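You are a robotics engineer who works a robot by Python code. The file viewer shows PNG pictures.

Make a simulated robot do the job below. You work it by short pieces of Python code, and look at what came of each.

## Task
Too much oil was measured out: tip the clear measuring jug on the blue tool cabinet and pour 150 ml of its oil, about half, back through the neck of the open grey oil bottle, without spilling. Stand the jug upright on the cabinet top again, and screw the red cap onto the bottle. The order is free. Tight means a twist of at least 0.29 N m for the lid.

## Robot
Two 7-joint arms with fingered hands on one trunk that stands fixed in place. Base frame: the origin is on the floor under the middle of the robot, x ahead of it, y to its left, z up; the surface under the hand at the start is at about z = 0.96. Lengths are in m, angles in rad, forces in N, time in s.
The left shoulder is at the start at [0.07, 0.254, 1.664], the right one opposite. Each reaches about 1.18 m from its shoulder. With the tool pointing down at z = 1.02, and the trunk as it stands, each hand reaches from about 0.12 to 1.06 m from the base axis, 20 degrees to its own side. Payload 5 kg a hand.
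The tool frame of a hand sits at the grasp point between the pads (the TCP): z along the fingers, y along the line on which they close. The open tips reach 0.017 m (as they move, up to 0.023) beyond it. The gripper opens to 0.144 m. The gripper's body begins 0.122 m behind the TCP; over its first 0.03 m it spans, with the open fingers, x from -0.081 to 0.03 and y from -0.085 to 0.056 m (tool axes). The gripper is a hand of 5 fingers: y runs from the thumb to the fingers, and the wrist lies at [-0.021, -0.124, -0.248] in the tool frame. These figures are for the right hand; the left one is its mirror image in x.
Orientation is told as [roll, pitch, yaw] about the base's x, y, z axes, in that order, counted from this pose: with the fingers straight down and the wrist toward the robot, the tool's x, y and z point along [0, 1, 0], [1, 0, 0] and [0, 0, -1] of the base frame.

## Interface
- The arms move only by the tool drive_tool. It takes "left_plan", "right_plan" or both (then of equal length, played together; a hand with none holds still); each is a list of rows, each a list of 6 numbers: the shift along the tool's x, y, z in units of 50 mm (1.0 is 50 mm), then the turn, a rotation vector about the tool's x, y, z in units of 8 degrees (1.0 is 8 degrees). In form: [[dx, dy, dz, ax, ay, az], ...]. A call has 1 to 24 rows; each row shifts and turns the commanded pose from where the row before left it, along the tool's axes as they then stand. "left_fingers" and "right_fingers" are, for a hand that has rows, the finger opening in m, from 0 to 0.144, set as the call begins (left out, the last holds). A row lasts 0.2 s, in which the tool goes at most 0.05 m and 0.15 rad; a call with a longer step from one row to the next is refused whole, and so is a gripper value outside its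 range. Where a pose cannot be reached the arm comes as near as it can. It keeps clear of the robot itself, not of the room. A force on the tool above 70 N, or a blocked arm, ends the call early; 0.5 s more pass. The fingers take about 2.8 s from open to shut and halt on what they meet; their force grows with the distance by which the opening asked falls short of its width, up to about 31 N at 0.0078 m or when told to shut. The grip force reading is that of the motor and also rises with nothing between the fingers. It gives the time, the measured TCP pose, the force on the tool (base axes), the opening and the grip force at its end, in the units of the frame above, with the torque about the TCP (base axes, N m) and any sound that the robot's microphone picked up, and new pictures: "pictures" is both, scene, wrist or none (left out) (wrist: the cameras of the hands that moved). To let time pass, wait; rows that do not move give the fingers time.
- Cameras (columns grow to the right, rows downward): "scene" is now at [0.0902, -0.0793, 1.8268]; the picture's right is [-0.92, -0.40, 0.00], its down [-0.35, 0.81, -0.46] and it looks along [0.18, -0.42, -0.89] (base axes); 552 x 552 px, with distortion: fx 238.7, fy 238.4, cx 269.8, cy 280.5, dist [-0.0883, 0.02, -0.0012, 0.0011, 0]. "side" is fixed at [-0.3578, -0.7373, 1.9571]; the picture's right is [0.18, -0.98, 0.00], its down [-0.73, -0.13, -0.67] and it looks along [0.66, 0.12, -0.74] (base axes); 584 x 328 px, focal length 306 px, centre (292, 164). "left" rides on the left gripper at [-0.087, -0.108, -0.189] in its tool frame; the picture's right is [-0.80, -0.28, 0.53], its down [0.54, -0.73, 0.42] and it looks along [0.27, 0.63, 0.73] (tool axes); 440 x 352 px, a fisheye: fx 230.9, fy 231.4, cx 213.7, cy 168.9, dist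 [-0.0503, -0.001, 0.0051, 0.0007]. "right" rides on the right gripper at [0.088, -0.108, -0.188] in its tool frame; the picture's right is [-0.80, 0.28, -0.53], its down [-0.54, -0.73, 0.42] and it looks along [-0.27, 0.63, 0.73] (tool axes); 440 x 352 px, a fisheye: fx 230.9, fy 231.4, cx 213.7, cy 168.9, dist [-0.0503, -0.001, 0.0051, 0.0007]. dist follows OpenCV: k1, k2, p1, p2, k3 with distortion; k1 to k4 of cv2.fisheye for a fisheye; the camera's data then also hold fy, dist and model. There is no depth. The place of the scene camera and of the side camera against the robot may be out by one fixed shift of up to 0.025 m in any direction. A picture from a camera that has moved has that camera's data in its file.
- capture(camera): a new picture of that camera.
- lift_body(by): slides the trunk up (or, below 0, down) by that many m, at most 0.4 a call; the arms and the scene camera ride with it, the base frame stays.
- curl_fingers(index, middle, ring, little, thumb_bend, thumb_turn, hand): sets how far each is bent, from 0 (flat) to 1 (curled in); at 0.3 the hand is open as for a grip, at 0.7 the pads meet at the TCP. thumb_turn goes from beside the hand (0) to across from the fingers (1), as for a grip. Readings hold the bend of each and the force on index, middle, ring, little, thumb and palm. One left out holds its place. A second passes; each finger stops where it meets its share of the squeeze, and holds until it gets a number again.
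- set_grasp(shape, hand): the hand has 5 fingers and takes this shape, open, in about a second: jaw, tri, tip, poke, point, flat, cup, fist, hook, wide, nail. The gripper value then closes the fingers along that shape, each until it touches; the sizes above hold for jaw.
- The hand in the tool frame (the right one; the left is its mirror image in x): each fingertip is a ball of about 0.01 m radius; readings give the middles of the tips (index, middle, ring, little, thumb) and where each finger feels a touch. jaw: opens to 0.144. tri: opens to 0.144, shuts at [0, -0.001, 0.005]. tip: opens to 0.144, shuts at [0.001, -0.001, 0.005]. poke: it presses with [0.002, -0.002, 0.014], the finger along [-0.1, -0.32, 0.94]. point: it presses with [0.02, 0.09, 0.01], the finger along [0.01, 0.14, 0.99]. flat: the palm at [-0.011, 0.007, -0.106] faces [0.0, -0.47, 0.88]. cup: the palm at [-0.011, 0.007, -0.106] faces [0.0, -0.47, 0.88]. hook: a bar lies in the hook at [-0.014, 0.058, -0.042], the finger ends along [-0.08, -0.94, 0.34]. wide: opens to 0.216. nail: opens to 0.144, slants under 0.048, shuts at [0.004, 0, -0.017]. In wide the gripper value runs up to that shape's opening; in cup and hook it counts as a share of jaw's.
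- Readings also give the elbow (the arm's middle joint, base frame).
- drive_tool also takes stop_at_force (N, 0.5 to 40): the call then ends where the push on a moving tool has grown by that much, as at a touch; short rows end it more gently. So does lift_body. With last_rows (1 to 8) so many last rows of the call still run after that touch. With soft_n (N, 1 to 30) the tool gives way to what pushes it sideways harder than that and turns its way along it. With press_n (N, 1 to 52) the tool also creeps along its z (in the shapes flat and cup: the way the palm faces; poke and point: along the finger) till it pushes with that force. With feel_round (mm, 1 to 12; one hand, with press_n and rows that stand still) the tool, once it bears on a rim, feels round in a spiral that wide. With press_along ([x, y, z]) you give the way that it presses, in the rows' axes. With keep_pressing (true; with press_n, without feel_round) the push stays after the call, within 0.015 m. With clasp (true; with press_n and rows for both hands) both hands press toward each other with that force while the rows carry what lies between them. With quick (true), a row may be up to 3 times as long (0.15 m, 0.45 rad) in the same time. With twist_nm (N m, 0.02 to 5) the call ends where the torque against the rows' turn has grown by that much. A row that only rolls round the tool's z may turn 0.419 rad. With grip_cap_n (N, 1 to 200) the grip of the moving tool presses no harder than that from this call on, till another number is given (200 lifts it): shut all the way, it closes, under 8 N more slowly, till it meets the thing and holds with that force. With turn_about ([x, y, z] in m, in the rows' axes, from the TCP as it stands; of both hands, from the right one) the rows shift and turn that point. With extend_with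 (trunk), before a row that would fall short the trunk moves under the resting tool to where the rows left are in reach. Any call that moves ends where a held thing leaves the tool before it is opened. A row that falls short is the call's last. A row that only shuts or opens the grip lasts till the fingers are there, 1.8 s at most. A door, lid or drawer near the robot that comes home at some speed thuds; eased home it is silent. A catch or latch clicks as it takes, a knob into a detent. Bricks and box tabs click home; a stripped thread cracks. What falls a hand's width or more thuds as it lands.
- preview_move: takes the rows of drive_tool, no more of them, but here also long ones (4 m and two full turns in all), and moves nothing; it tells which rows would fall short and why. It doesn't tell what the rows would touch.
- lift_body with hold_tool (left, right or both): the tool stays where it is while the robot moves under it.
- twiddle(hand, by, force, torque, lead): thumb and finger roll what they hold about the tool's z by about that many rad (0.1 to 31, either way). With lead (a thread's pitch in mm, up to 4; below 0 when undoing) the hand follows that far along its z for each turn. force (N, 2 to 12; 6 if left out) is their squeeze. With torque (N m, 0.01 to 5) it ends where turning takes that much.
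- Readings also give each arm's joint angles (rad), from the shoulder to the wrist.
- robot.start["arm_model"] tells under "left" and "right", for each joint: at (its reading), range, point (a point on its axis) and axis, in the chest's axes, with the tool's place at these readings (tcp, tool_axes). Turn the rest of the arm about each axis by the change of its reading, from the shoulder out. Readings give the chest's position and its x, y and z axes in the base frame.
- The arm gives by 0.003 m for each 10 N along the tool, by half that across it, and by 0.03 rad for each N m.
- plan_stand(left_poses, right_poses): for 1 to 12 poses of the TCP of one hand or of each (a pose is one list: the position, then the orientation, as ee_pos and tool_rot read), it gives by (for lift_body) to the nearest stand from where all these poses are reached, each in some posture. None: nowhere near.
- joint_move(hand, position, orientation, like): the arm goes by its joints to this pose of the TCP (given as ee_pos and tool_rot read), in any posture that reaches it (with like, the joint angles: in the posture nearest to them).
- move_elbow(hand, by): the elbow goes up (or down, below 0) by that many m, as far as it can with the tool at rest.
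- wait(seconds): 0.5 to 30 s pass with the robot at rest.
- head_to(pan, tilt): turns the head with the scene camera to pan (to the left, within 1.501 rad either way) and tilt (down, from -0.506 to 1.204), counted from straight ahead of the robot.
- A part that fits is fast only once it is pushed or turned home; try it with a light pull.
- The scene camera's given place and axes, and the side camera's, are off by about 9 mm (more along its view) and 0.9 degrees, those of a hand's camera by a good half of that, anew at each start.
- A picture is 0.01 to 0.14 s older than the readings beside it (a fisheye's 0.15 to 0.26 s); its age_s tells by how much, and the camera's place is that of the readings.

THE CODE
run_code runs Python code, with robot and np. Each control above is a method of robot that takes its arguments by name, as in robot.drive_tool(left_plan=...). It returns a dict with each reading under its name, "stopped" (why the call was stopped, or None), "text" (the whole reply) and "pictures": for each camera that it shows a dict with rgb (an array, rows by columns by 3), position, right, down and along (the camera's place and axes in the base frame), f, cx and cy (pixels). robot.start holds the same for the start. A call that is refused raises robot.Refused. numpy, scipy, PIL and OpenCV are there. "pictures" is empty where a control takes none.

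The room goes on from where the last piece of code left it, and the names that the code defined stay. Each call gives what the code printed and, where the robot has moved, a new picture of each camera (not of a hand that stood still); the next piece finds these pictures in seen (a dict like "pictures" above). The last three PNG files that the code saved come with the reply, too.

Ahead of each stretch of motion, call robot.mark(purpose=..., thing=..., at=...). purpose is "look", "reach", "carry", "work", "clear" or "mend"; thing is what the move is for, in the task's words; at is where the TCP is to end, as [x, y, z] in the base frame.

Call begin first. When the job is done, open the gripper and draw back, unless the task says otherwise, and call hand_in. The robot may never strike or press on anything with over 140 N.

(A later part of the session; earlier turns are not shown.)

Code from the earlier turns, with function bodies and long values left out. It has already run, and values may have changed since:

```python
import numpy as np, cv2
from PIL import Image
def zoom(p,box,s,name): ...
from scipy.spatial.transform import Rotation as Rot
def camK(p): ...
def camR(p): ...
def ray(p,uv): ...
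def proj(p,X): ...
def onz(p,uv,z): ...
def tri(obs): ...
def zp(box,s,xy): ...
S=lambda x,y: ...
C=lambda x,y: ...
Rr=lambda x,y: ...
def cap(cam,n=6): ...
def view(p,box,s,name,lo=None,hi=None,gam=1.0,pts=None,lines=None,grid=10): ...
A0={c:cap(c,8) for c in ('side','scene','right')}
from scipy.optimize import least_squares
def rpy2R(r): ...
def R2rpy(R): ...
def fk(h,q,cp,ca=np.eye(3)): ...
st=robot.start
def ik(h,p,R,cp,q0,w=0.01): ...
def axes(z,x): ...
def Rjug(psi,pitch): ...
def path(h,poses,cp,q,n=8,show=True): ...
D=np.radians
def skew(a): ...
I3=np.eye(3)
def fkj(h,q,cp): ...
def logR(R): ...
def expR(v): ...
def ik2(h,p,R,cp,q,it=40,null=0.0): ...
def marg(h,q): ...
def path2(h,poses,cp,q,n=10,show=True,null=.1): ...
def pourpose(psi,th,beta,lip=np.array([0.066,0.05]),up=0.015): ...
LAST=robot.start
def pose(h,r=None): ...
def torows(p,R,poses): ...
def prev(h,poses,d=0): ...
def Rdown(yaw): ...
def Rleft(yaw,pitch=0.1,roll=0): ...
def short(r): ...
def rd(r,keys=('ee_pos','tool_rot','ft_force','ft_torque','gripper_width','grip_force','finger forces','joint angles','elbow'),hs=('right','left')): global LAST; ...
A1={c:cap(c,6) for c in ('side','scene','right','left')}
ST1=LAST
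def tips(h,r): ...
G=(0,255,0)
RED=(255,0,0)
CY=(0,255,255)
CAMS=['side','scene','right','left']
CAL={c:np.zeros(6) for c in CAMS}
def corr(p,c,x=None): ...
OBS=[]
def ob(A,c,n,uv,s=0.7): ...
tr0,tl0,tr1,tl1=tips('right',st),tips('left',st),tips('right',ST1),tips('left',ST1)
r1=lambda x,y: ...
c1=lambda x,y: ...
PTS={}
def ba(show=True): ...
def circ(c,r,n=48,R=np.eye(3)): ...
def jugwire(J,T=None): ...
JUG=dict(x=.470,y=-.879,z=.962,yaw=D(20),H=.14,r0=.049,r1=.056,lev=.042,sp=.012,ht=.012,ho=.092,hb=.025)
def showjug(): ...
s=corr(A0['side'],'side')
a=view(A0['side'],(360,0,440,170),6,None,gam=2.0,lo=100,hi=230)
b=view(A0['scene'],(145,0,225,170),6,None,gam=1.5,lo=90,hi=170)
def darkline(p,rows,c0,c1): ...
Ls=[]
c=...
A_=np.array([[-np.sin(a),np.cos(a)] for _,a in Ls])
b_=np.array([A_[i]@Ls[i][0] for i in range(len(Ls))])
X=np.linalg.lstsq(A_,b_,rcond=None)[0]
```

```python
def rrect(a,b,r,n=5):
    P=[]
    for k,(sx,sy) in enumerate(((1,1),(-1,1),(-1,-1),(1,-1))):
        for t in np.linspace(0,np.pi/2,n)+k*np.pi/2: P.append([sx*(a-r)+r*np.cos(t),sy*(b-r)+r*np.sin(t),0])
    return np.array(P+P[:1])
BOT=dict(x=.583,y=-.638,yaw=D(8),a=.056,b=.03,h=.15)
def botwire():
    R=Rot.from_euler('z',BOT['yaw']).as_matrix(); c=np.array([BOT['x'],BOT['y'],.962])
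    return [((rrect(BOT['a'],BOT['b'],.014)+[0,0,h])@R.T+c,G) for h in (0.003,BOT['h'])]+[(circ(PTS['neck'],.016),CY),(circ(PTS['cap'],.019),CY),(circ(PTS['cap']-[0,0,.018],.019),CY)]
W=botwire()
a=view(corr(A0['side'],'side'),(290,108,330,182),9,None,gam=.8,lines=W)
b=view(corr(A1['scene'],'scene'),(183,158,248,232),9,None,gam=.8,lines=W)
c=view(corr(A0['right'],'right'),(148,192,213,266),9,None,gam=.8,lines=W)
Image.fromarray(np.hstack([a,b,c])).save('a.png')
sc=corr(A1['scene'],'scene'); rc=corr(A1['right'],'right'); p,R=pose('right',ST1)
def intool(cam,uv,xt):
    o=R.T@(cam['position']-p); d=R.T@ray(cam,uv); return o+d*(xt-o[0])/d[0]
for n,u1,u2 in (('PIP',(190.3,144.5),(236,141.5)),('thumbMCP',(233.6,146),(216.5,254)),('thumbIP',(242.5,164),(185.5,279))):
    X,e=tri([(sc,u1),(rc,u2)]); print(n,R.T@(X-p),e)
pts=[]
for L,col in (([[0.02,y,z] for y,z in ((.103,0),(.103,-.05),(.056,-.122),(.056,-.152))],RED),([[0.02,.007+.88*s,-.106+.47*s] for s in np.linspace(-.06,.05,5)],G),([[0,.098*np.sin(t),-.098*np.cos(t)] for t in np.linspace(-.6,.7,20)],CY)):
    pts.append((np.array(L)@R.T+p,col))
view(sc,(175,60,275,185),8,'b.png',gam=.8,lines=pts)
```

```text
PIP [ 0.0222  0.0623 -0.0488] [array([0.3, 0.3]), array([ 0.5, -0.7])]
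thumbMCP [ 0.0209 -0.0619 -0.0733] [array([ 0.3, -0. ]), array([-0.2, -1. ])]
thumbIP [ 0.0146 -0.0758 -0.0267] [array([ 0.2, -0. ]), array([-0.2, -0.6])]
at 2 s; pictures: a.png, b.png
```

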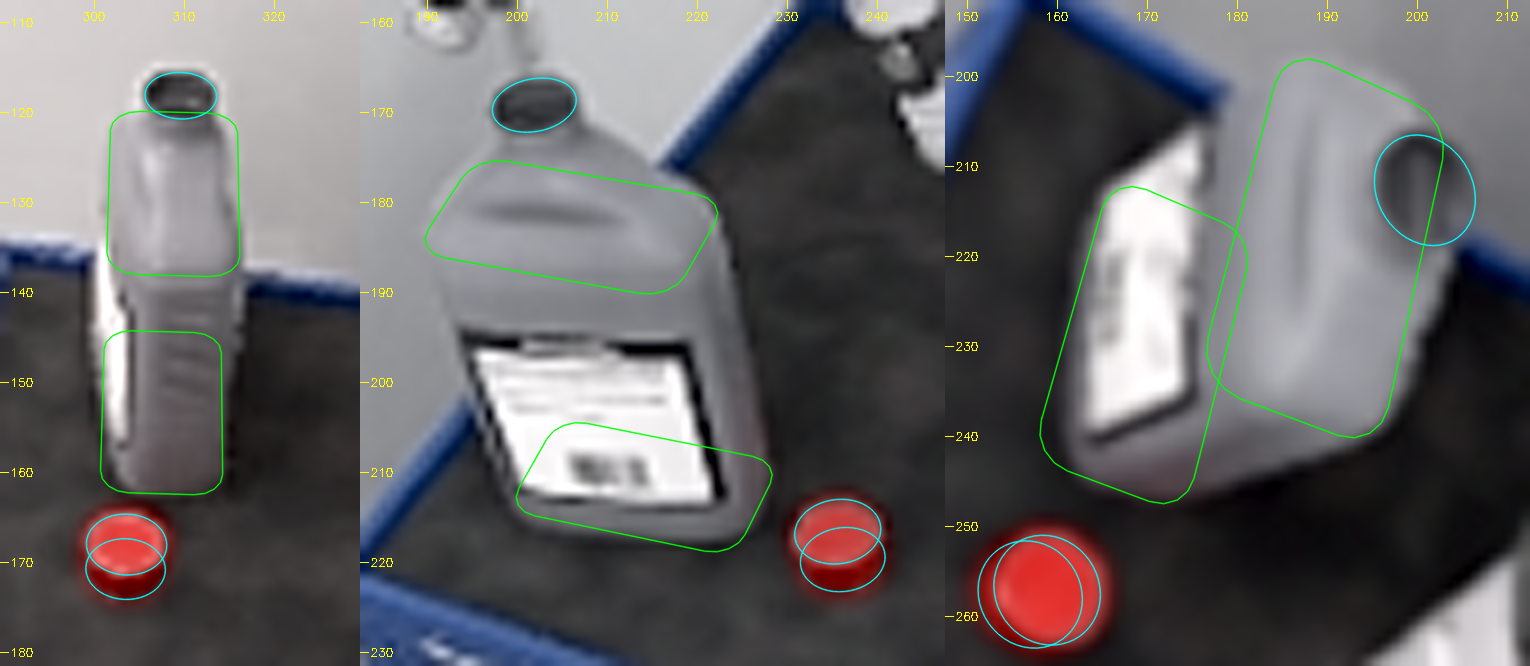

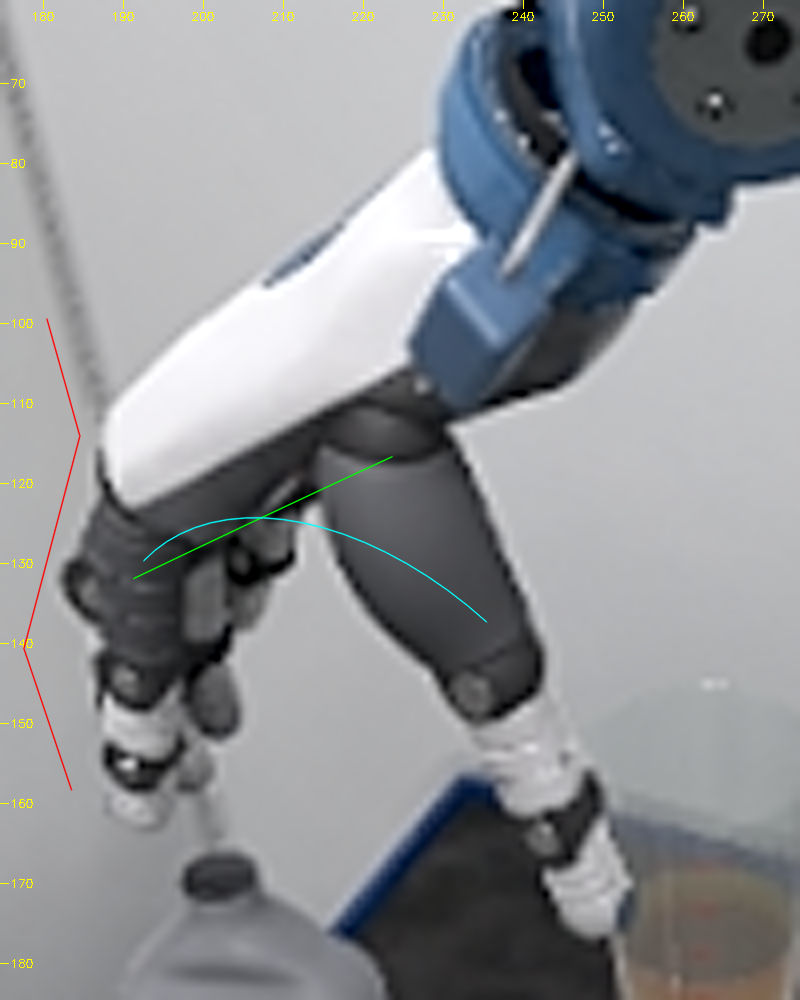

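```python
r0c=corr(A0['right'],'right')
for n,u1,u2 in (('bn',(223,213.7),(163.3,241.3)),('tn',(219.5,196),(176,235.7)),('tf',(193.7,194.7),(177.3,203.5)),('bf',(200.3,212.3),(165.3,212.7))): print(n,tri([(sc,u1),(r0c,u2)]))
from scipy.interpolate import CubicSpline, PchipInterpolator
from scipy.spatial.transform import RotationSpline
def smooth(way,n,ts=None,ease=.25):
    """way: list of (p,R) incl. start; gives n poses along a smooth curve with eased ends"""
    ts=np.linspace(0,1,len(way)) if ts is None else np.array(ts,float)
    P=PchipInterpolator(ts,np.array([w[0] for w in way])) if len(way)>2 else (lambda s:way[0][0]+(np.array(way[1][0])-way[0][0])*s)
    Ra=way[0][1]; V=np.array([logR(w[1]@Ra.T) for w in way]); Vs=PchipInterpolator(ts,V) if len(way)>2 else (lambda s:V[1]*s)
    u=(np.arange(n)+.5)/n; v=np.minimum(1,np.minimum(u,1-u)/max(ease,1e-6))**.8; s=np.cumsum(v)/v.sum()
    return [(np.array(P(x)),expR(Vs(x))@Ra) for x in s]
HANDPTS=np.array([[.009,.082,.005,.011],[-.016,.082,.006,.011],[-.039,.083,0,.011],[-.061,.08,-.027,.011],[0,-.083,.003,.012],[-.016,.091,-.04,.012],[-.04,.085,-.048,.012],[-.066,.07,-.06,.012],[.01,.062,-.049,.012],[0,-.062,-.073,.02],[0,-.045,-.105,.024],[.015,.045,-.105,.02],[-.062,.04,-.11,.02],[-.055,-.04,-.165,.027],[.005,-.04,-.16,.027],[-.021,-.124,-.248,.06],[.088,-.108,-.188,.025]])
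def handpts(h,p,R):
    Q=HANDPTS[:,:3]*([1,1,1] if h=='right' else [-1,1,1]); return Q@R.T+p,HANDPTS[:,3]
def dbox(X,lo,hi): return np.linalg.norm(np.maximum(0,np.maximum(np.array(lo)-X,X-np.array(hi))),axis=1)
def clear(h,poses,jug=True):
    m={}
    for i,(p,R) in enumerate(poses):
        X,r=handpts(h,p,R)
        d=dict(wall=X[:,1]+1.0,front=.9-X[:,0],top=dbox(X,[0,-1,0],[.69,-.5,.968]),box=dbox(X,[.055,-.98,.9],[.285,-.84,1.035]),
               bottle=np.minimum(dbox(X,[.525,-.672,.9],[.64,-.606,1.13]),dbox(X,[.565,-.657,.9],[.605,-.62,1.17])))
        if jug:
            Y=(X-[JUG['x'],JUG['y'],JUG['z']])@Rot.from_euler('z',JUG['yaw']).as_matrix()
            d['jug']=np.hypot(np.maximum(0,np.hypot(Y[:,0],Y[:,1])-np.interp(Y[:,2],[0,JUG['H']],[JUG['r0'],JUG['r1']])),np.maximum(0,Y[:,2]-JUG['H']))
            d['handle']=dbox(Y,[-.098,-.01,.02],[-.05,.01,JUG['H']-.005])
        for k,v in d.items():
            j=np.argmin(v-r)
            if k not in m or (v-r)[j]<m[k][0]: m[k]=(round(float((v-r)[j]),3),i,int(j))
    return m
CMD={h:pose(h) for h in('left','right')}
RP=smooth([CMD['right'],(np.array([.39,-.79,1.245]),expR(logR(Rjug(D(10),D(20))@CMD['right'][1].T)*.8)@CMD['right'][1]),(np.array([.39,-.872,1.14]),Rjug(D(12),D(18)))],22,ts=[0,.66,1])
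LP=smooth([CMD['left'],(np.array([.58,-.44,1.10]),Rleft(D(-3),.1))],22)
print(clear('right',RP)); print(clear('left',LP))
rr=torows(*CMD['right'],RP); lr=torows(*CMD['left'],LP)
print(np.linalg.norm(np.array(rr)[:,:3],axis=1).max(),np.linalg.norm(np.array(rr)[:,3:],axis=1).max()*D(8))
print(robot.preview_move(left_plan=lr,right_plan=rr)['text'][:300])
cp=np.array(LAST['chest position']); q=path2('right',RP[3::6],cp,np.array(LAST['right_joint angles']),n=6); q=path2('left',LP[3::6],cp,np.array(LAST['left_joint angles']),n=6)
```

```text
bn (array([ 0.5312, -0.6284,  0.9825]), [array([ 0.1, -0. ]), array([-0. , -0.1])])
tn (array([ 0.534, -0.633,  1.07 ]), [array([-0.4, -0. ]), array([0. , 0.6])])
tf (array([ 0.6209, -0.597 ,  1.0766]), [array([-0., -0.]), array([0. , 0.1])])
bf (array([ 0.6173, -0.596 ,  0.987 ]), [array([ 0., -0.]), array([ 0., -0.])])
{'wall': (0.018, 21, 5), 'front': (0.37, 0, 5), 'top': (0.111, 21, 3), 'box': (0.06, 21, 12), 'bottle': (0.135, 2, 1), 'jug': (0.03, 21, 1), 'handle': (0.021, 19, 2)}
{'wall': (0.539, 21, 0), 'front': (0.052, 0, 5), 'top': (0.1, 21, 2), 'box': (0.446, 21, 4), 'bottle': (0.146, 21, 0), 'jug': (0.377, 21, 4), 'handle': (0.446, 21, 4)}
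0.5042351131756481 0.14722814884194935
every row is in reach
left fingertips at the last pose, as now bent (base frame): [[0.657, -0.45, 1.109], [0.658, -0.449, 1.084], [0.66, -0.441, 1.062], [0.659, -0.412, 1.042], [0.494, -0.438, 1.1]]
right fingertips at the last pose, as now bent (base frame): [[0.413, -0.948, 1.148], [0.407, -0.95, 
[ 0.63  2.37 -1.13  2.37  1.49 -0.17  0.64] err 0.000 marg 0.09 elbow [-0.1  -0.6   1.78] wrist [ 0.25 -0.61  1.53]
[ 1.37  2.38 -1.78  2.18  1.32 -0.11  1.01] err 0.000 marg 0.17 elbow [-0.24 -0.6   1.57] wrist [ 0.15 -0.72  1.41]
[ 1.85  2.44 -2.1   1.95  1.22 -0.08  1.23] err 0.000 marg 0.12 elbow [-0.25 -0.58  1.4 ] wrist [ 0.12 -0.77  1.3 ]
[ 1.94  2.37 -2.31  1.75  1.3   0.15  1.28] err 0.000 marg 0.13 elbow [-0.22 -0.6   1.38] wrist [ 0.12 -0.8   1.2 ]
[ 1.42  0.24 -1.47  1.73  0.81 -1.47  1.54] err 0.000 marg 0.43 elbow [0.53 0.33 1.45] wrist [ 0.6  -0.1   1.48]
[ 1.16  0.26 -1.45  1.83  0.52 -1.11  1.86] err 0.000 marg 0.60 elbow [0.5  0.34 1.34] wrist [ 0.55 -0.09  1.37]
[ 0.74  0.15 -1.34  1.7  -0.   -0.65  2.13] err 0.000 marg 0.56 elbow [0.39 0.29 1.18] wrist [ 0.5  -0.13  1.21]
[ 0.4  -0.03 -1.13  1.47 -0.36 -0.24  2.22] err 0.000 marg 0.37 elbow [0.27 0.21 1.09] wrist [ 0.46 -0.18  1.1 ]
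at 2 s; pictures: scene, side
```

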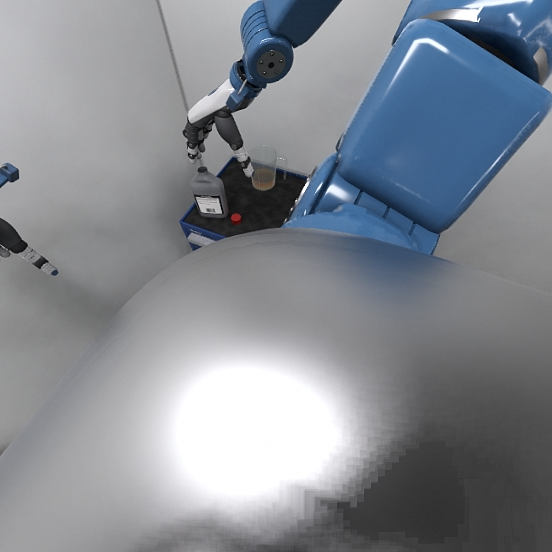

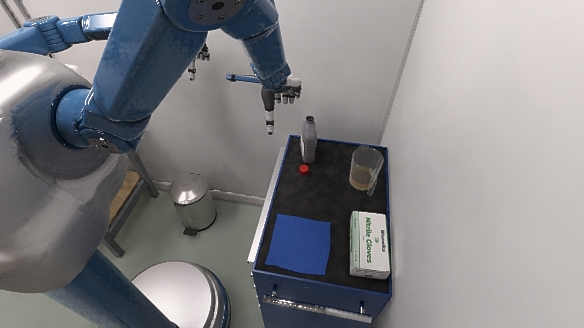

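```python
def go(right=None,left=None,**kw):
    a={}
    for h,P in (('right',right),('left',left)):
        if P is not None: a[h+'_plan']=torows(*CMD[h],P)
    r=robot.drive_tool(**a,**kw)
    for h,P in (('right',right),('left',left)):
        if P is not None:
            m=pose(h,r)
            if r['stopped']: CMD[h]=m
            else:
                CMD[h]=(np.array(P[-1][0]),P[-1][1]); print(h,'miss mm',np.round((m[0]-CMD[h][0])*1e3,1),'deg',np.round(np.degrees(logR(m[1]@CMD[h][1].T)),2))
    rd(r,hs=[h for h,P in (('right',right),('left',left)) if P is not None])
    for l in r['text'].split('\n'):
        if not l.startswith(('left_','right_','clock','chest','trunk travel','head')): print('  >',l)
    return r
RP=smooth([CMD['right'],(np.array([.39,-.79,1.245]),expR(logR(Rjug(D(10),D(20))@CMD['right'][1].T)*.8)@CMD['right'][1]),(np.array([.39,-.872,1.14]),Rjug(D(12),D(18)))],24,ts=[0,.66,1])
LP=smooth([CMD['left'],(np.array([.58,-.44,1.10]),Rleft(D(-3),.1))],24)
robot.mark(purpose='reach',thing='clear measuring jug',at=[0.39,-0.872,1.14])
r=go(RP,LP,right_fingers=0.136); ST2=r
A2={c:cap(c,6) for c in CAMS}
W=jugwire(JUG)+botwire()[2:]
view(corr(A2['right'],'right'),(110,150,290,330),6,'a.png',gam=.8,lines=W)
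view(corr(A2['left'],'left'),(130,40,370,280),5,'b.png',gam=.8,lines=W,grid=20)
```

```text
right miss mm [-2.4  2.  -0.2] deg [ 0.09 -0.41  0.08]
left miss mm [-3.2  1.1 -0.2] deg [ 0.   -0.06 -0.04]
t 8.3 stopped None chest [0.003, -0.0065, 1.512]
right {'ee_pos': [0.3876, -0.87, 1.1398], 'tool_rot': [1.264, 0.0, -1.36], 'ft_force': [-0.4, -0.8, -0.7], 'ft_torque': [-0.03, 0.0, 0.0], 'gripper_width': 0.1351, 'grip_force': 0.1, 'finger forces': [0.1, 0.1, 0.0, 0.0, 0.0, 0.0], 'joint angles': [1.946, 2.384, -2.3, 1.763, 1.279, 0.14, 1.293], 'elbow': [-0.2192, -0.5978, 1.3709]}
left {'ee_pos': [0.5768, -0.4389, 1.0998], 'tool_rot': [-1.471, -0.001, -0.053], 'ft_force': [0.2, 0.8, -0.3], 'ft_torque': [0.01, 0.01, 0.0], 'gripper_width': 0.1437, 'grip_force': 0.1, 'finger forces': [0.0, 0.0, 0.0, 0.0, 0.1, 0.0], 'joint angles': [0.401, -0.033, -1.114, 1.478, -0.314, -0.239, 2.168], 'elbow': [0.2689, 0.2049, 1.0908]}
  > left joints allow a turn about the tool's z of: [0.175, -2.443]
  > right joints allow a turn about the tool's z of: [3.142, -6.283]
at 8 s; pictures: scene, right, left, side, a.png, b.png
```

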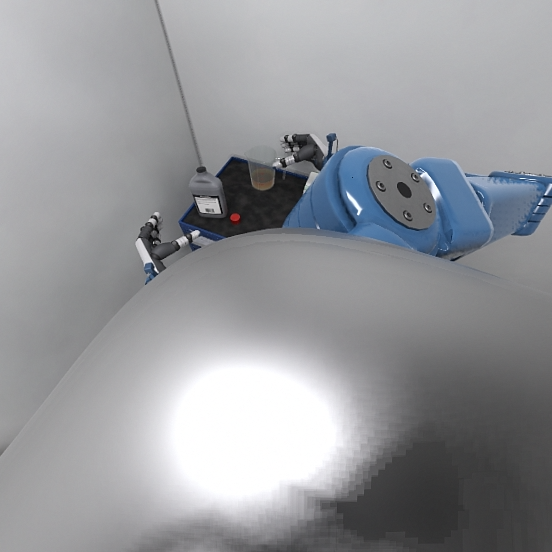

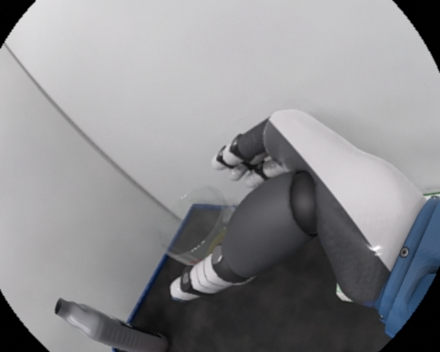

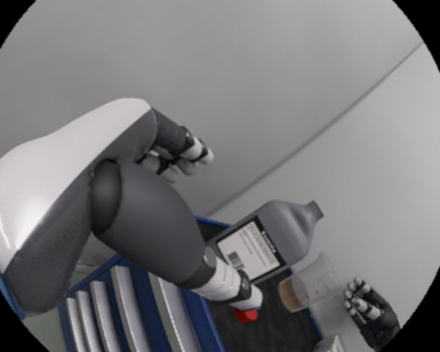

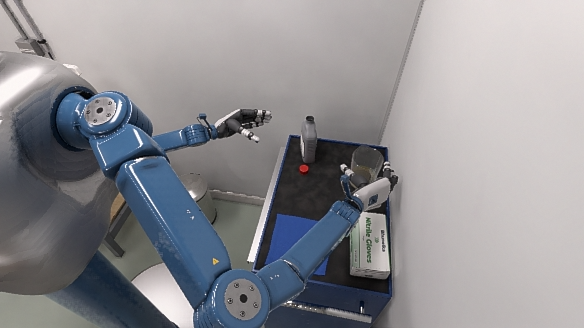

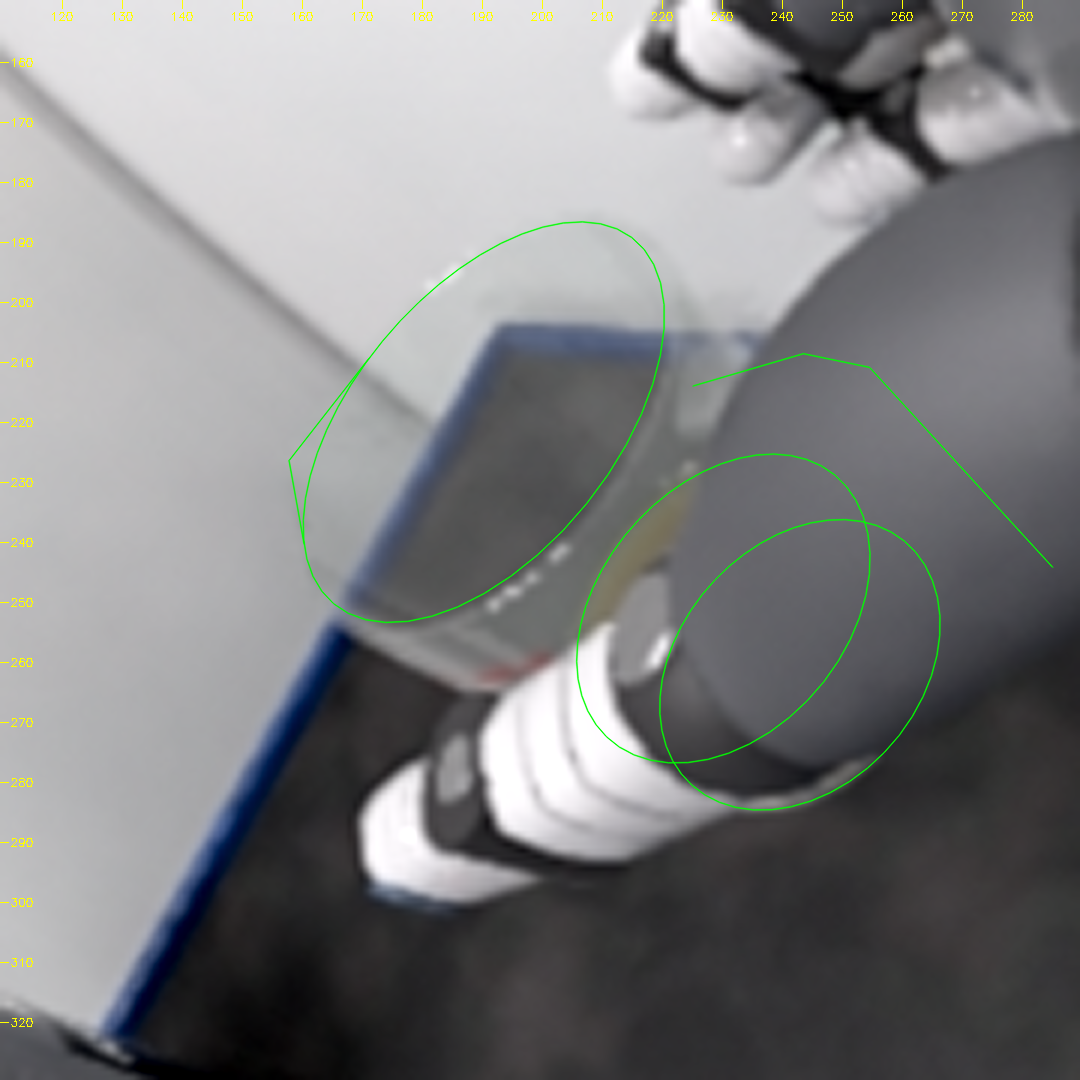

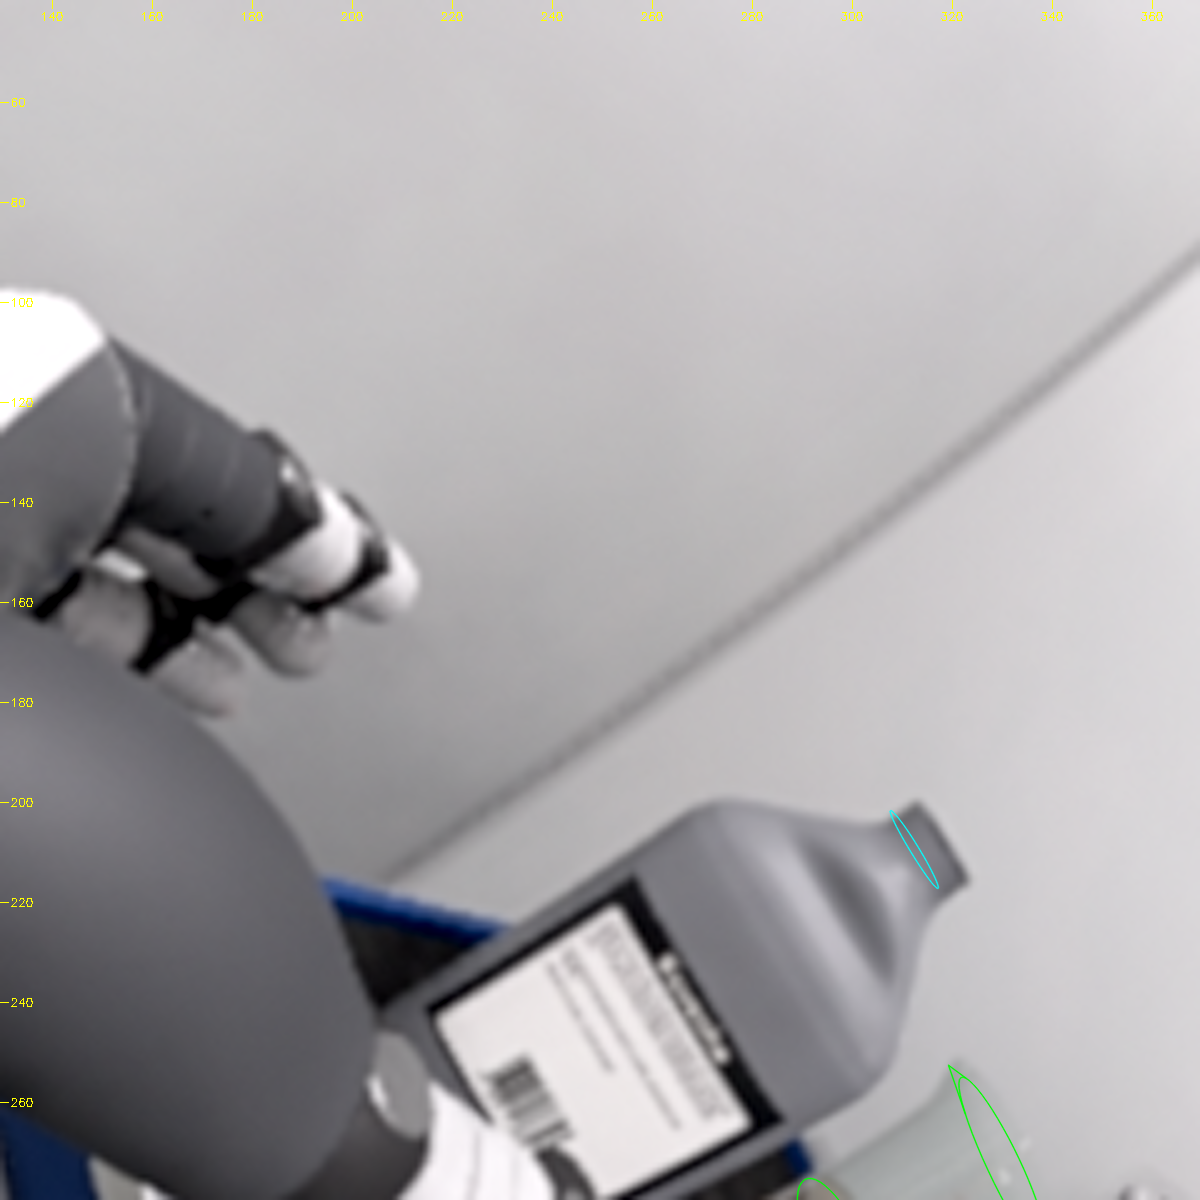

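```python
class UV:
    """upright pinhole view of a picture, centred on a point; w = metres across at that point"""
    def __init__(s,p,cam,X,w,size=(700,700),up=(0,0,1)):
        s.raw=p; s.cam=cam; s.p=corr(p,cam); X=np.array(X,float); a=X-s.p['position']; dist=np.linalg.norm(a); a/=dist
        r=np.cross(a,up); r/=np.linalg.norm(r); d=np.cross(a,r); s.size=size
        s.v=dict(position=s.p['position'],right=r,down=d,along=a,f=size[0]*dist/w,cx=size[0]/2,cy=size[1]/2)
    def px(s,xy): return proj(s.p,s.p['position']+ray(s.v,xy))
    def img(s,lines=None,pts=None,gam=1.,lo=None,hi=None):
        W,H=s.size; gx,gy=np.meshgrid(np.arange(W),np.arange(H)); d=np.stack([(gx-s.v['cx'])/s.v['f'],(gy-s.v['cy'])/s.v['f'],np.ones_like(gx,float)],-1).reshape(-1,3)@camR(s.v).T
        if s.p.get('model')=='fisheye': uv=proj(s.p,s.p['position']+d)
        else:
            c=d@camR(s.p); x,y=c[:,0]/c[:,2],c[:,1]/c[:,2]; k=s.p.get('dist',np.zeros(5)); r2=x*x+y*y; f=1+k[0]*r2+k[1]*r2*r2; K=camK(s.p)
            uv=np.c_[K[0,0]*(x*f+2*k[2]*x*y+k[3]*(r2+2*x*x))+K[0,2],K[1,1]*(y*f+k[2]*(r2+2*y*y)+2*k[3]*x*y)+K[1,2]]
        uv=uv.reshape(H,W,2).astype(np.float32)
        a=cv2.remap(s.raw.get('f32',s.raw['rgb']).astype(np.float32),uv[...,0],uv[...,1],cv2.INTER_CUBIC)
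        lo=np.percentile(a,.3) if lo is None else lo; hi=np.percentile(a,99.7) if hi is None else hi
        a=(np.clip((a-lo)/(hi-lo),0,1)**gam*255).astype(np.uint8).copy()
        for L,col in (lines or []): cv2.polylines(a,[np.round(np.atleast_2d(proj(s.v,L))*16).astype(np.int32)],False,col,1,cv2.LINE_AA,4)
        for X,col in (pts or []):
            for q in np.atleast_2d(proj(s.v,X)): cv2.circle(a,tuple(int(v) for v in np.round(q*16)),48,col,1,cv2.LINE_AA,4)
        return a
def save(name,*ims): Image.fromarray(np.hstack(ims)).save(name)
JC=np.array([.47,-.882,1.04])
vL=UV(A2['left'],'left',JC+[-.03,0,0],.3,(900,700)); vR=UV(A2['right'],'right',JC+[0,0,.04],.22,(700,700))
save('a.png',vL.img(gam=1.0),vR.img(gam=1.2))
vLn=UV(A2['left'],'left',PTS['neck']-[.0,0,.1],.26,(800,800)); vRn=UV(A2['right'],'right',PTS['neck']-[.0,0,.03],.14,(600,800))
save('b.png',vLn.img(),vRn.img())
a=view(A2['right'],(45,285,85,325),14,None); b=view(A2['left'],(295,190,335,230),14,None); c=view(A2['left'],(228,296,268,336),14,None)
save('c.png',a,b,c)
```

```text
at 8 s; pictures: a.png, b.png, c.png
```

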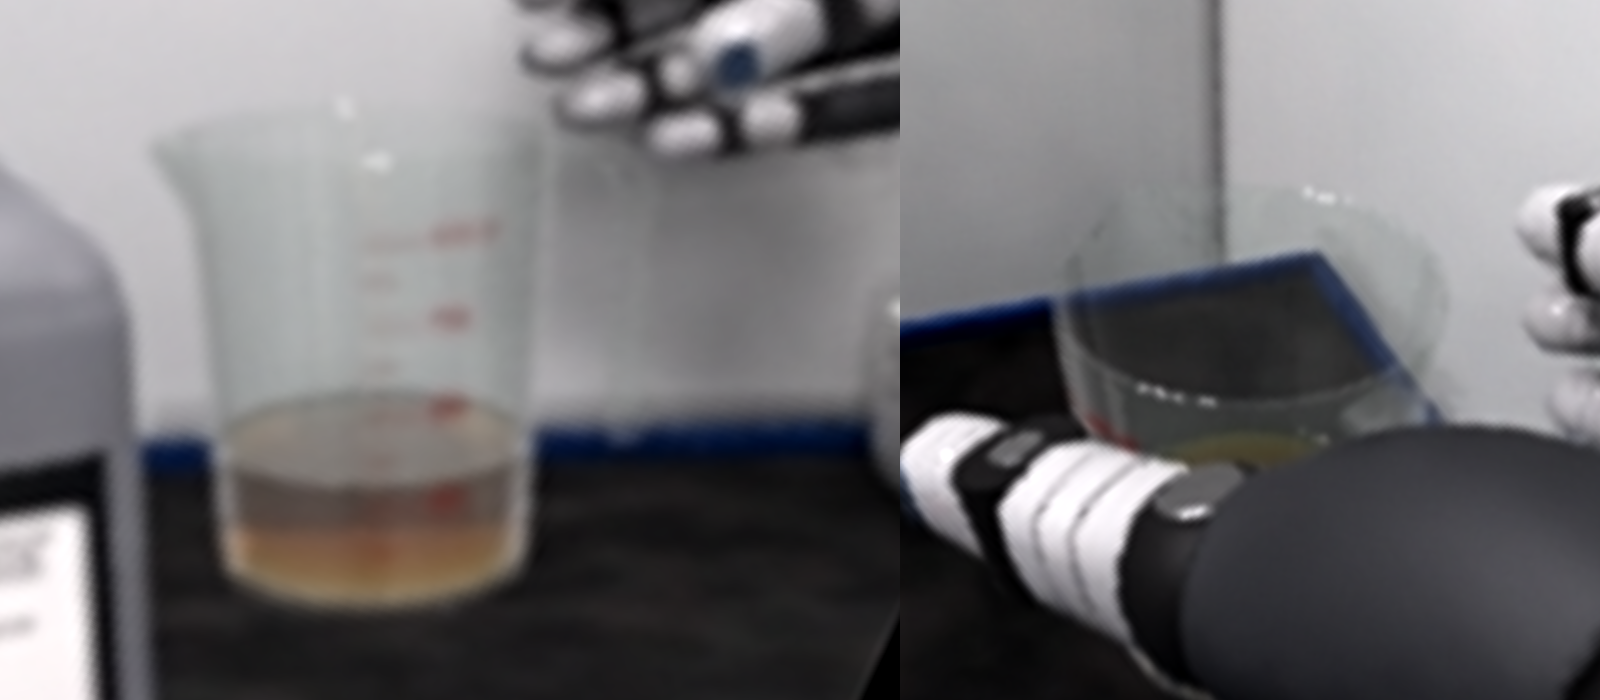

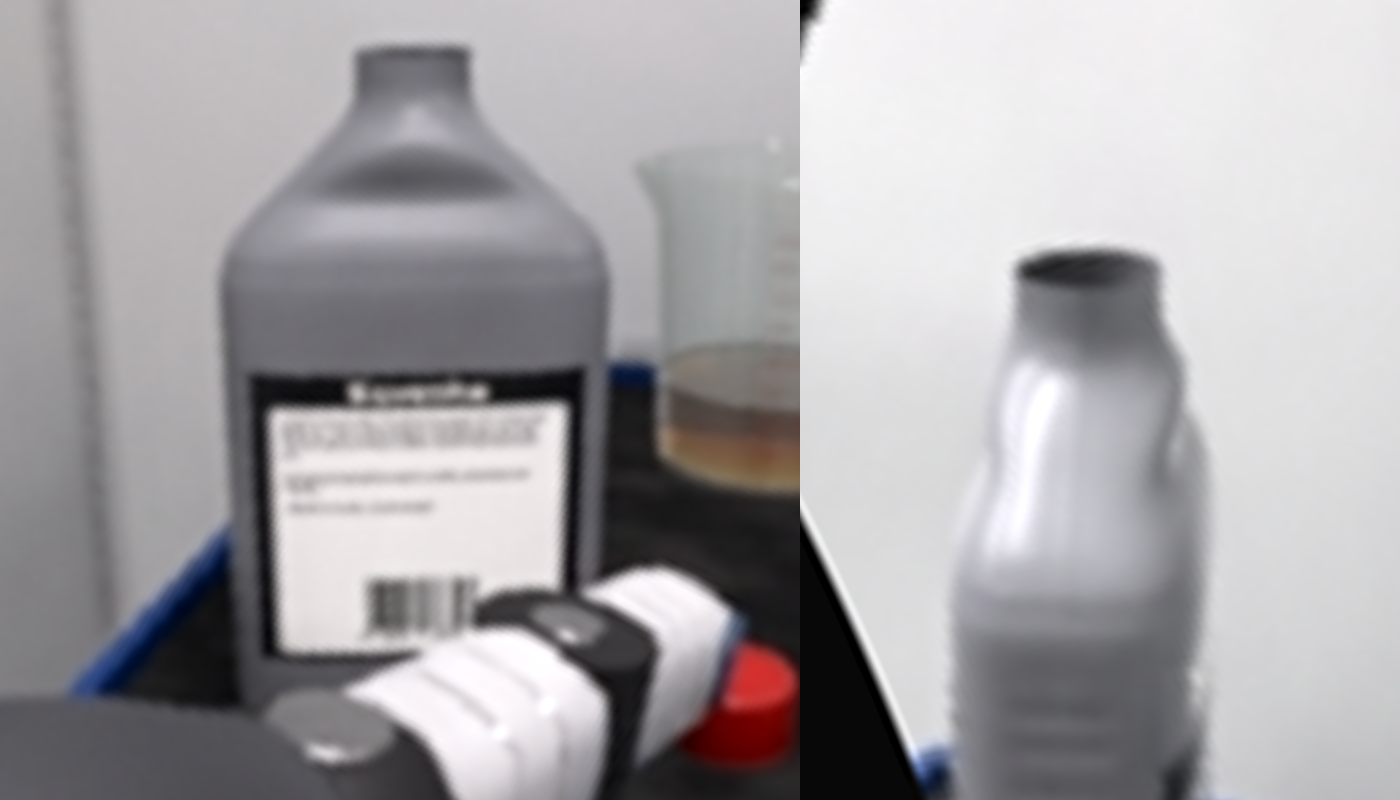

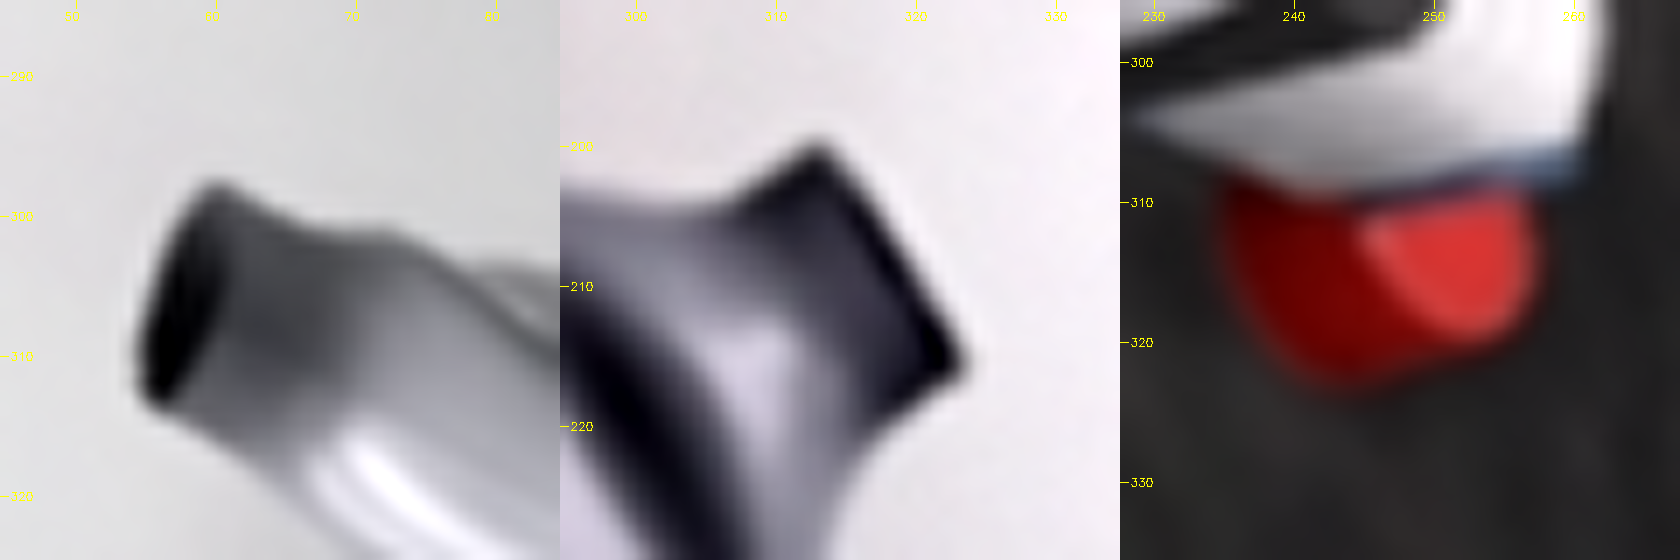

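```python
ob(A2,'right','neck',(57.8,305.5),.5); ob(A2,'left','neck',(318.0,208.0),.5); ob(A2,'left','cap',(250.8,311.8),.8)
ob(A2,'right','k2',(193.0,204.5),.8)
for n,u1,u2,u3 in (('l_bn',(223,213.7),(163.3,241.3),None),('l_tn',(219.5,196),(176,235.7),(586,368)),('l_tf',(193.7,194.7),(177.3,203.5),(250,376))):
    ob(A1,'scene',n,u1,.8); ob(A0,'right',n,u2,.8)
    if u3: ob(A2,'left',n,vLn.px(u3),.6)
ob(A2,'left','hb',vL.px((625,433)),1.2)
t2=tips('right',ST2)
for X,xy in zip(t2[:3],((550,45),(585,102),(675,135))): ob(A2,'left',X,vL.px(xy),1.5)
ba()
W=jugwire(JUG)
vL2=UV(A2['left'],'left',JC+[-.03,0,0],.3,(900,700)); vR2=UV(A2['right'],'right',JC+[0,0,.04],.22,(700,700))
save('a.png',vL2.img(gam=1.3,lines=W,pts=[(t2,CY)]),vR2.img(gam=1.3,lines=W))
vS=UV(A1['side'],'side',JC,.22,(520,620)); vC=UV(A2['scene'],'scene',JC,.22,(520,620)); vQ=UV(A1['right'],'right',JC,.22,(520,620))
save('b.png',vS.img(lines=W),vC.img(lines=W),vQ.img(lines=W))
```

```text
side [ 0.0019 -0.0012 -0.0059] [-0.5016 -0.1458  0.001 ]
scene [ 0.0033 -0.0107 -0.0123] [ 0.4945 -0.3878 -0.1474]
right [ 0.0038 -0.0023 -0.0077] [-0.2527  0.0089  0.0703]
left [-0.0019  0.0037  0.0092] [ 0.0999 -0.2177 -0.0889]
cap [ 0.4769 -0.6334  0.9864] [0.0024 0.0021 0.0028]
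cla [ 0.2454 -0.5684  0.9725] [0.0023 0.0022 0.0056]
clb [ 0.2468 -0.7717  0.9736] [0.0025 0.0031 0.005 ]
hb [ 0.3823 -0.9051  0.9969] [0.0034 0.005  0.0051]
k1 [ 0.6838 -0.5361  0.9702] [0.0046 0.0023 0.0056]
k2 [ 0.6815 -0.9876  0.9728] [0.0067 0.0043 0.0052]
l_bn [ 0.5295 -0.6264  0.9882] [0.0048 0.0046 0.0092]
l_tf [ 0.6202 -0.5944  1.0835] [0.0027 0.0031 0.0025]
l_tn [ 0.5282 -0.6269  1.0842] [0.0025 0.0032 0.0024]
neck [ 0.5835 -0.6363  1.172 ] [0.0024 0.0017 0.0019]
[('right', 'neck', [0.2, -0.7]), ('scene', 'l_tn', [-0.4, -1.0]), ('left', 'tip', [4.3, -4.2]), ('left', 'tip', [2.6, -4.5]), ('left', 'tip', [-2.1, -9.6])]
at 8 s; pictures: a.png, b.png
```

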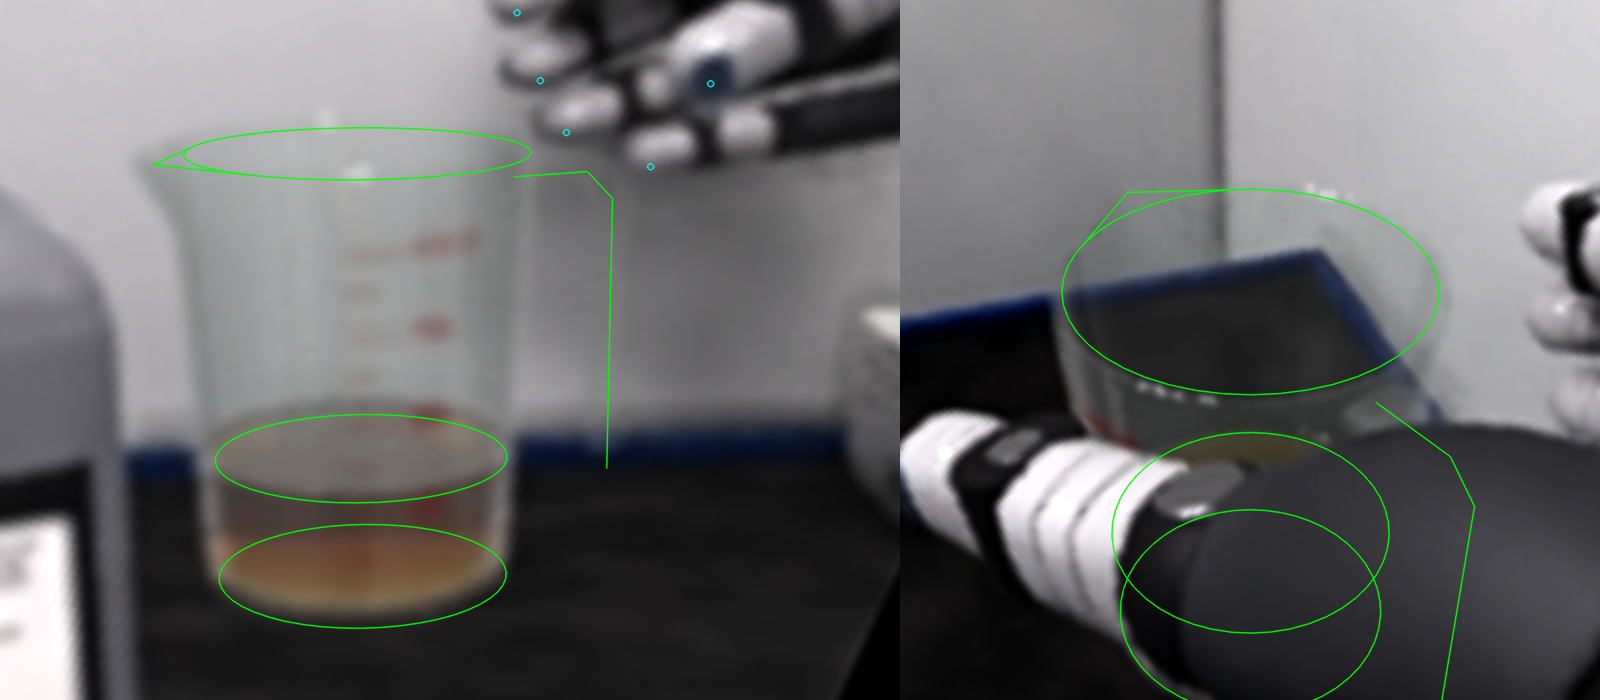

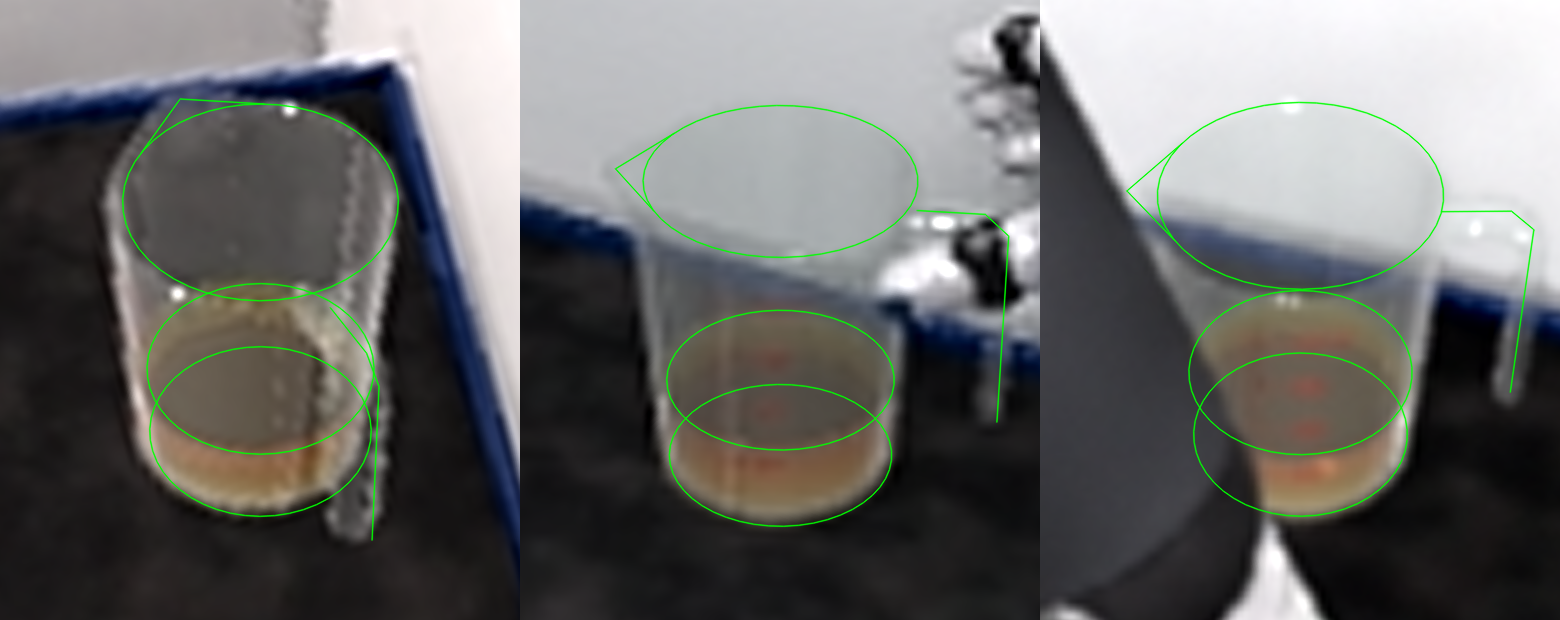

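```python
OBS[:]=OBS[:-3]
for X,xy in zip(t2[1:4],((552,45),(585,102),(675,135))): ob(A2,'left',X,vL.px(xy),2.0)
ob(A2,'left','spout',vL2.px((136,157)),.6); ob(A2,'right','spout',vR2.px((222,180)),2.0); ob(A1,'side','spout',vS.px((182,96)),1.2)
ba()
E=[]
def e(v,kind,*xys):
    for xy in xys: E.append((v.raw,v.cam,kind,v.px(xy)))
e(vR2,'rim',(152,290),(547,292),(415,188),(250,391),(307,403))
e(vL2,'rim',(326,119),(358,176),(531,146)); e(vL2,'wall',(186,300),(204,520),(526,250),(512,530)); e(vL2,'bot',(360,613))
e(vS,'rim',(107,200),(400,200),(291,107),(176,296)); e(vS,'wall',(135,430)); e(vS,'bot',(255,508))
e(vC,'wall',(118,260),(140,450),(385,330),(375,440)); e(vC,'bot',(255,520))
e(vQ,'rim',(251,103),(248,303)); e(vQ,'wall',(400,260),(370,440)); e(vQ,'bot',(270,522))
def edge_res(E,c,R,H,r0,r1):
    out=[]
    for raw,cam,kind,uv in E:
        p=corr(raw,cam); o=R.T@(p['position']-c); d=R.T@ray(p,uv)
        if kind=='wall':
            t=-(o[:2]@d[:2])/(d[:2]@d[:2]); X=o+t*d; out.append((np.hypot(*X[:2])-(r0+(r1-r0)*X[2]/H))/t*p['f'])
        else:
            C_=circ([0,0,H if kind=='rim' else 0],r1 if kind=='rim' else r0,1440)-o; t=C_@d; dist=np.linalg.norm(C_-np.outer(t,d),axis=1)/t; i=np.argmin(dist)
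            T=np.array([-(C_[i]+o)[1],(C_[i]+o)[0],0]); n=np.cross(T,d); n/=np.linalg.norm(n); out.append(C_[i]@n/t[i]*p['f']*np.sign(d[2]))
    return np.array(out)
s=least_squares(lambda x:edge_res(E,x[:3],I3,*x[3:]),[.472,-.879,.968,.142,.05,.058],diff_step=1e-4,loss='soft_l1'); print(s.x,np.round(s.fun,1))
JUG.update(x=s.x[0],y=s.x[1],z=s.x[2],H=s.x[3],r0=s.x[4],r1=s.x[5])
for n in('hb','spout'):
    v=PTS[n]-s.x[:3]; print(n,np.hypot(*v[:2]),np.degrees(np.arctan2(v[1],v[0])),v[2])
```

```text
side [ 0.0026 -0.0018 -0.0067] [-0.5602 -0.1613 -0.0194]
scene [ 0.0035 -0.0109 -0.0126] [ 0.4422 -0.3778 -0.1208]
right [ 0.0043 -0.0015 -0.0061] [-0.2582 -0.0546  0.0812]
left [-0.0015  0.0028  0.0092] [-0.0284 -0.3101  0.4155]
cap [ 0.4775 -0.6343  0.9837] [0.0021 0.002  0.0027]
cla [ 0.2456 -0.5691  0.9712] [0.0021 0.002  0.0053]
clb [ 0.2471 -0.7724  0.9722] [0.0022 0.0029 0.0048]
hb [ 0.3826 -0.9068  0.9933] [0.0029 0.0045 0.0045]
k1 [ 0.6838 -0.5366  0.969 ] [0.0045 0.0023 0.0055]
k2 [ 0.681  -0.9873  0.9725] [0.0062 0.004  0.0049]
l_bn [ 0.5297 -0.6271  0.9866] [0.0047 0.0046 0.0092]
l_tf [ 0.6205 -0.595   1.0822] [0.0025 0.0031 0.0024]
l_tn [ 0.5283 -0.6278  1.0821] [0.0022 0.0033 0.0022]
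neck [ 0.5833 -0.637   1.1709] [0.002  0.0015 0.0017]
spout [ 0.5379 -0.859   1.1063] [0.0028 0.0035 0.0026]
[('left', 'cap', [0.2, -1.1])]
[ 0.4705 -0.8811  0.9647  0.1404  0.0516  0.0589] [ 0.7 -0.2 -1.2  0.  -0.1 -0.2  0.1  0.4 -0.4 -0.1 -0.2  0.1 -0.1 -0.5  0.1  0.3 -0.5  0.5  0.7  0.2 -0.  -0.1 -0.   0.4  0.4 -0.8  0.  -0.1 -0.8]
hb 0.09159712691697558 -163.73560945723935 0.02864323949229386
spout 0.0708983830248692 18.141091422784722 0.141637961795966
at 8 s; pictures: none, as the robot has not moved
```

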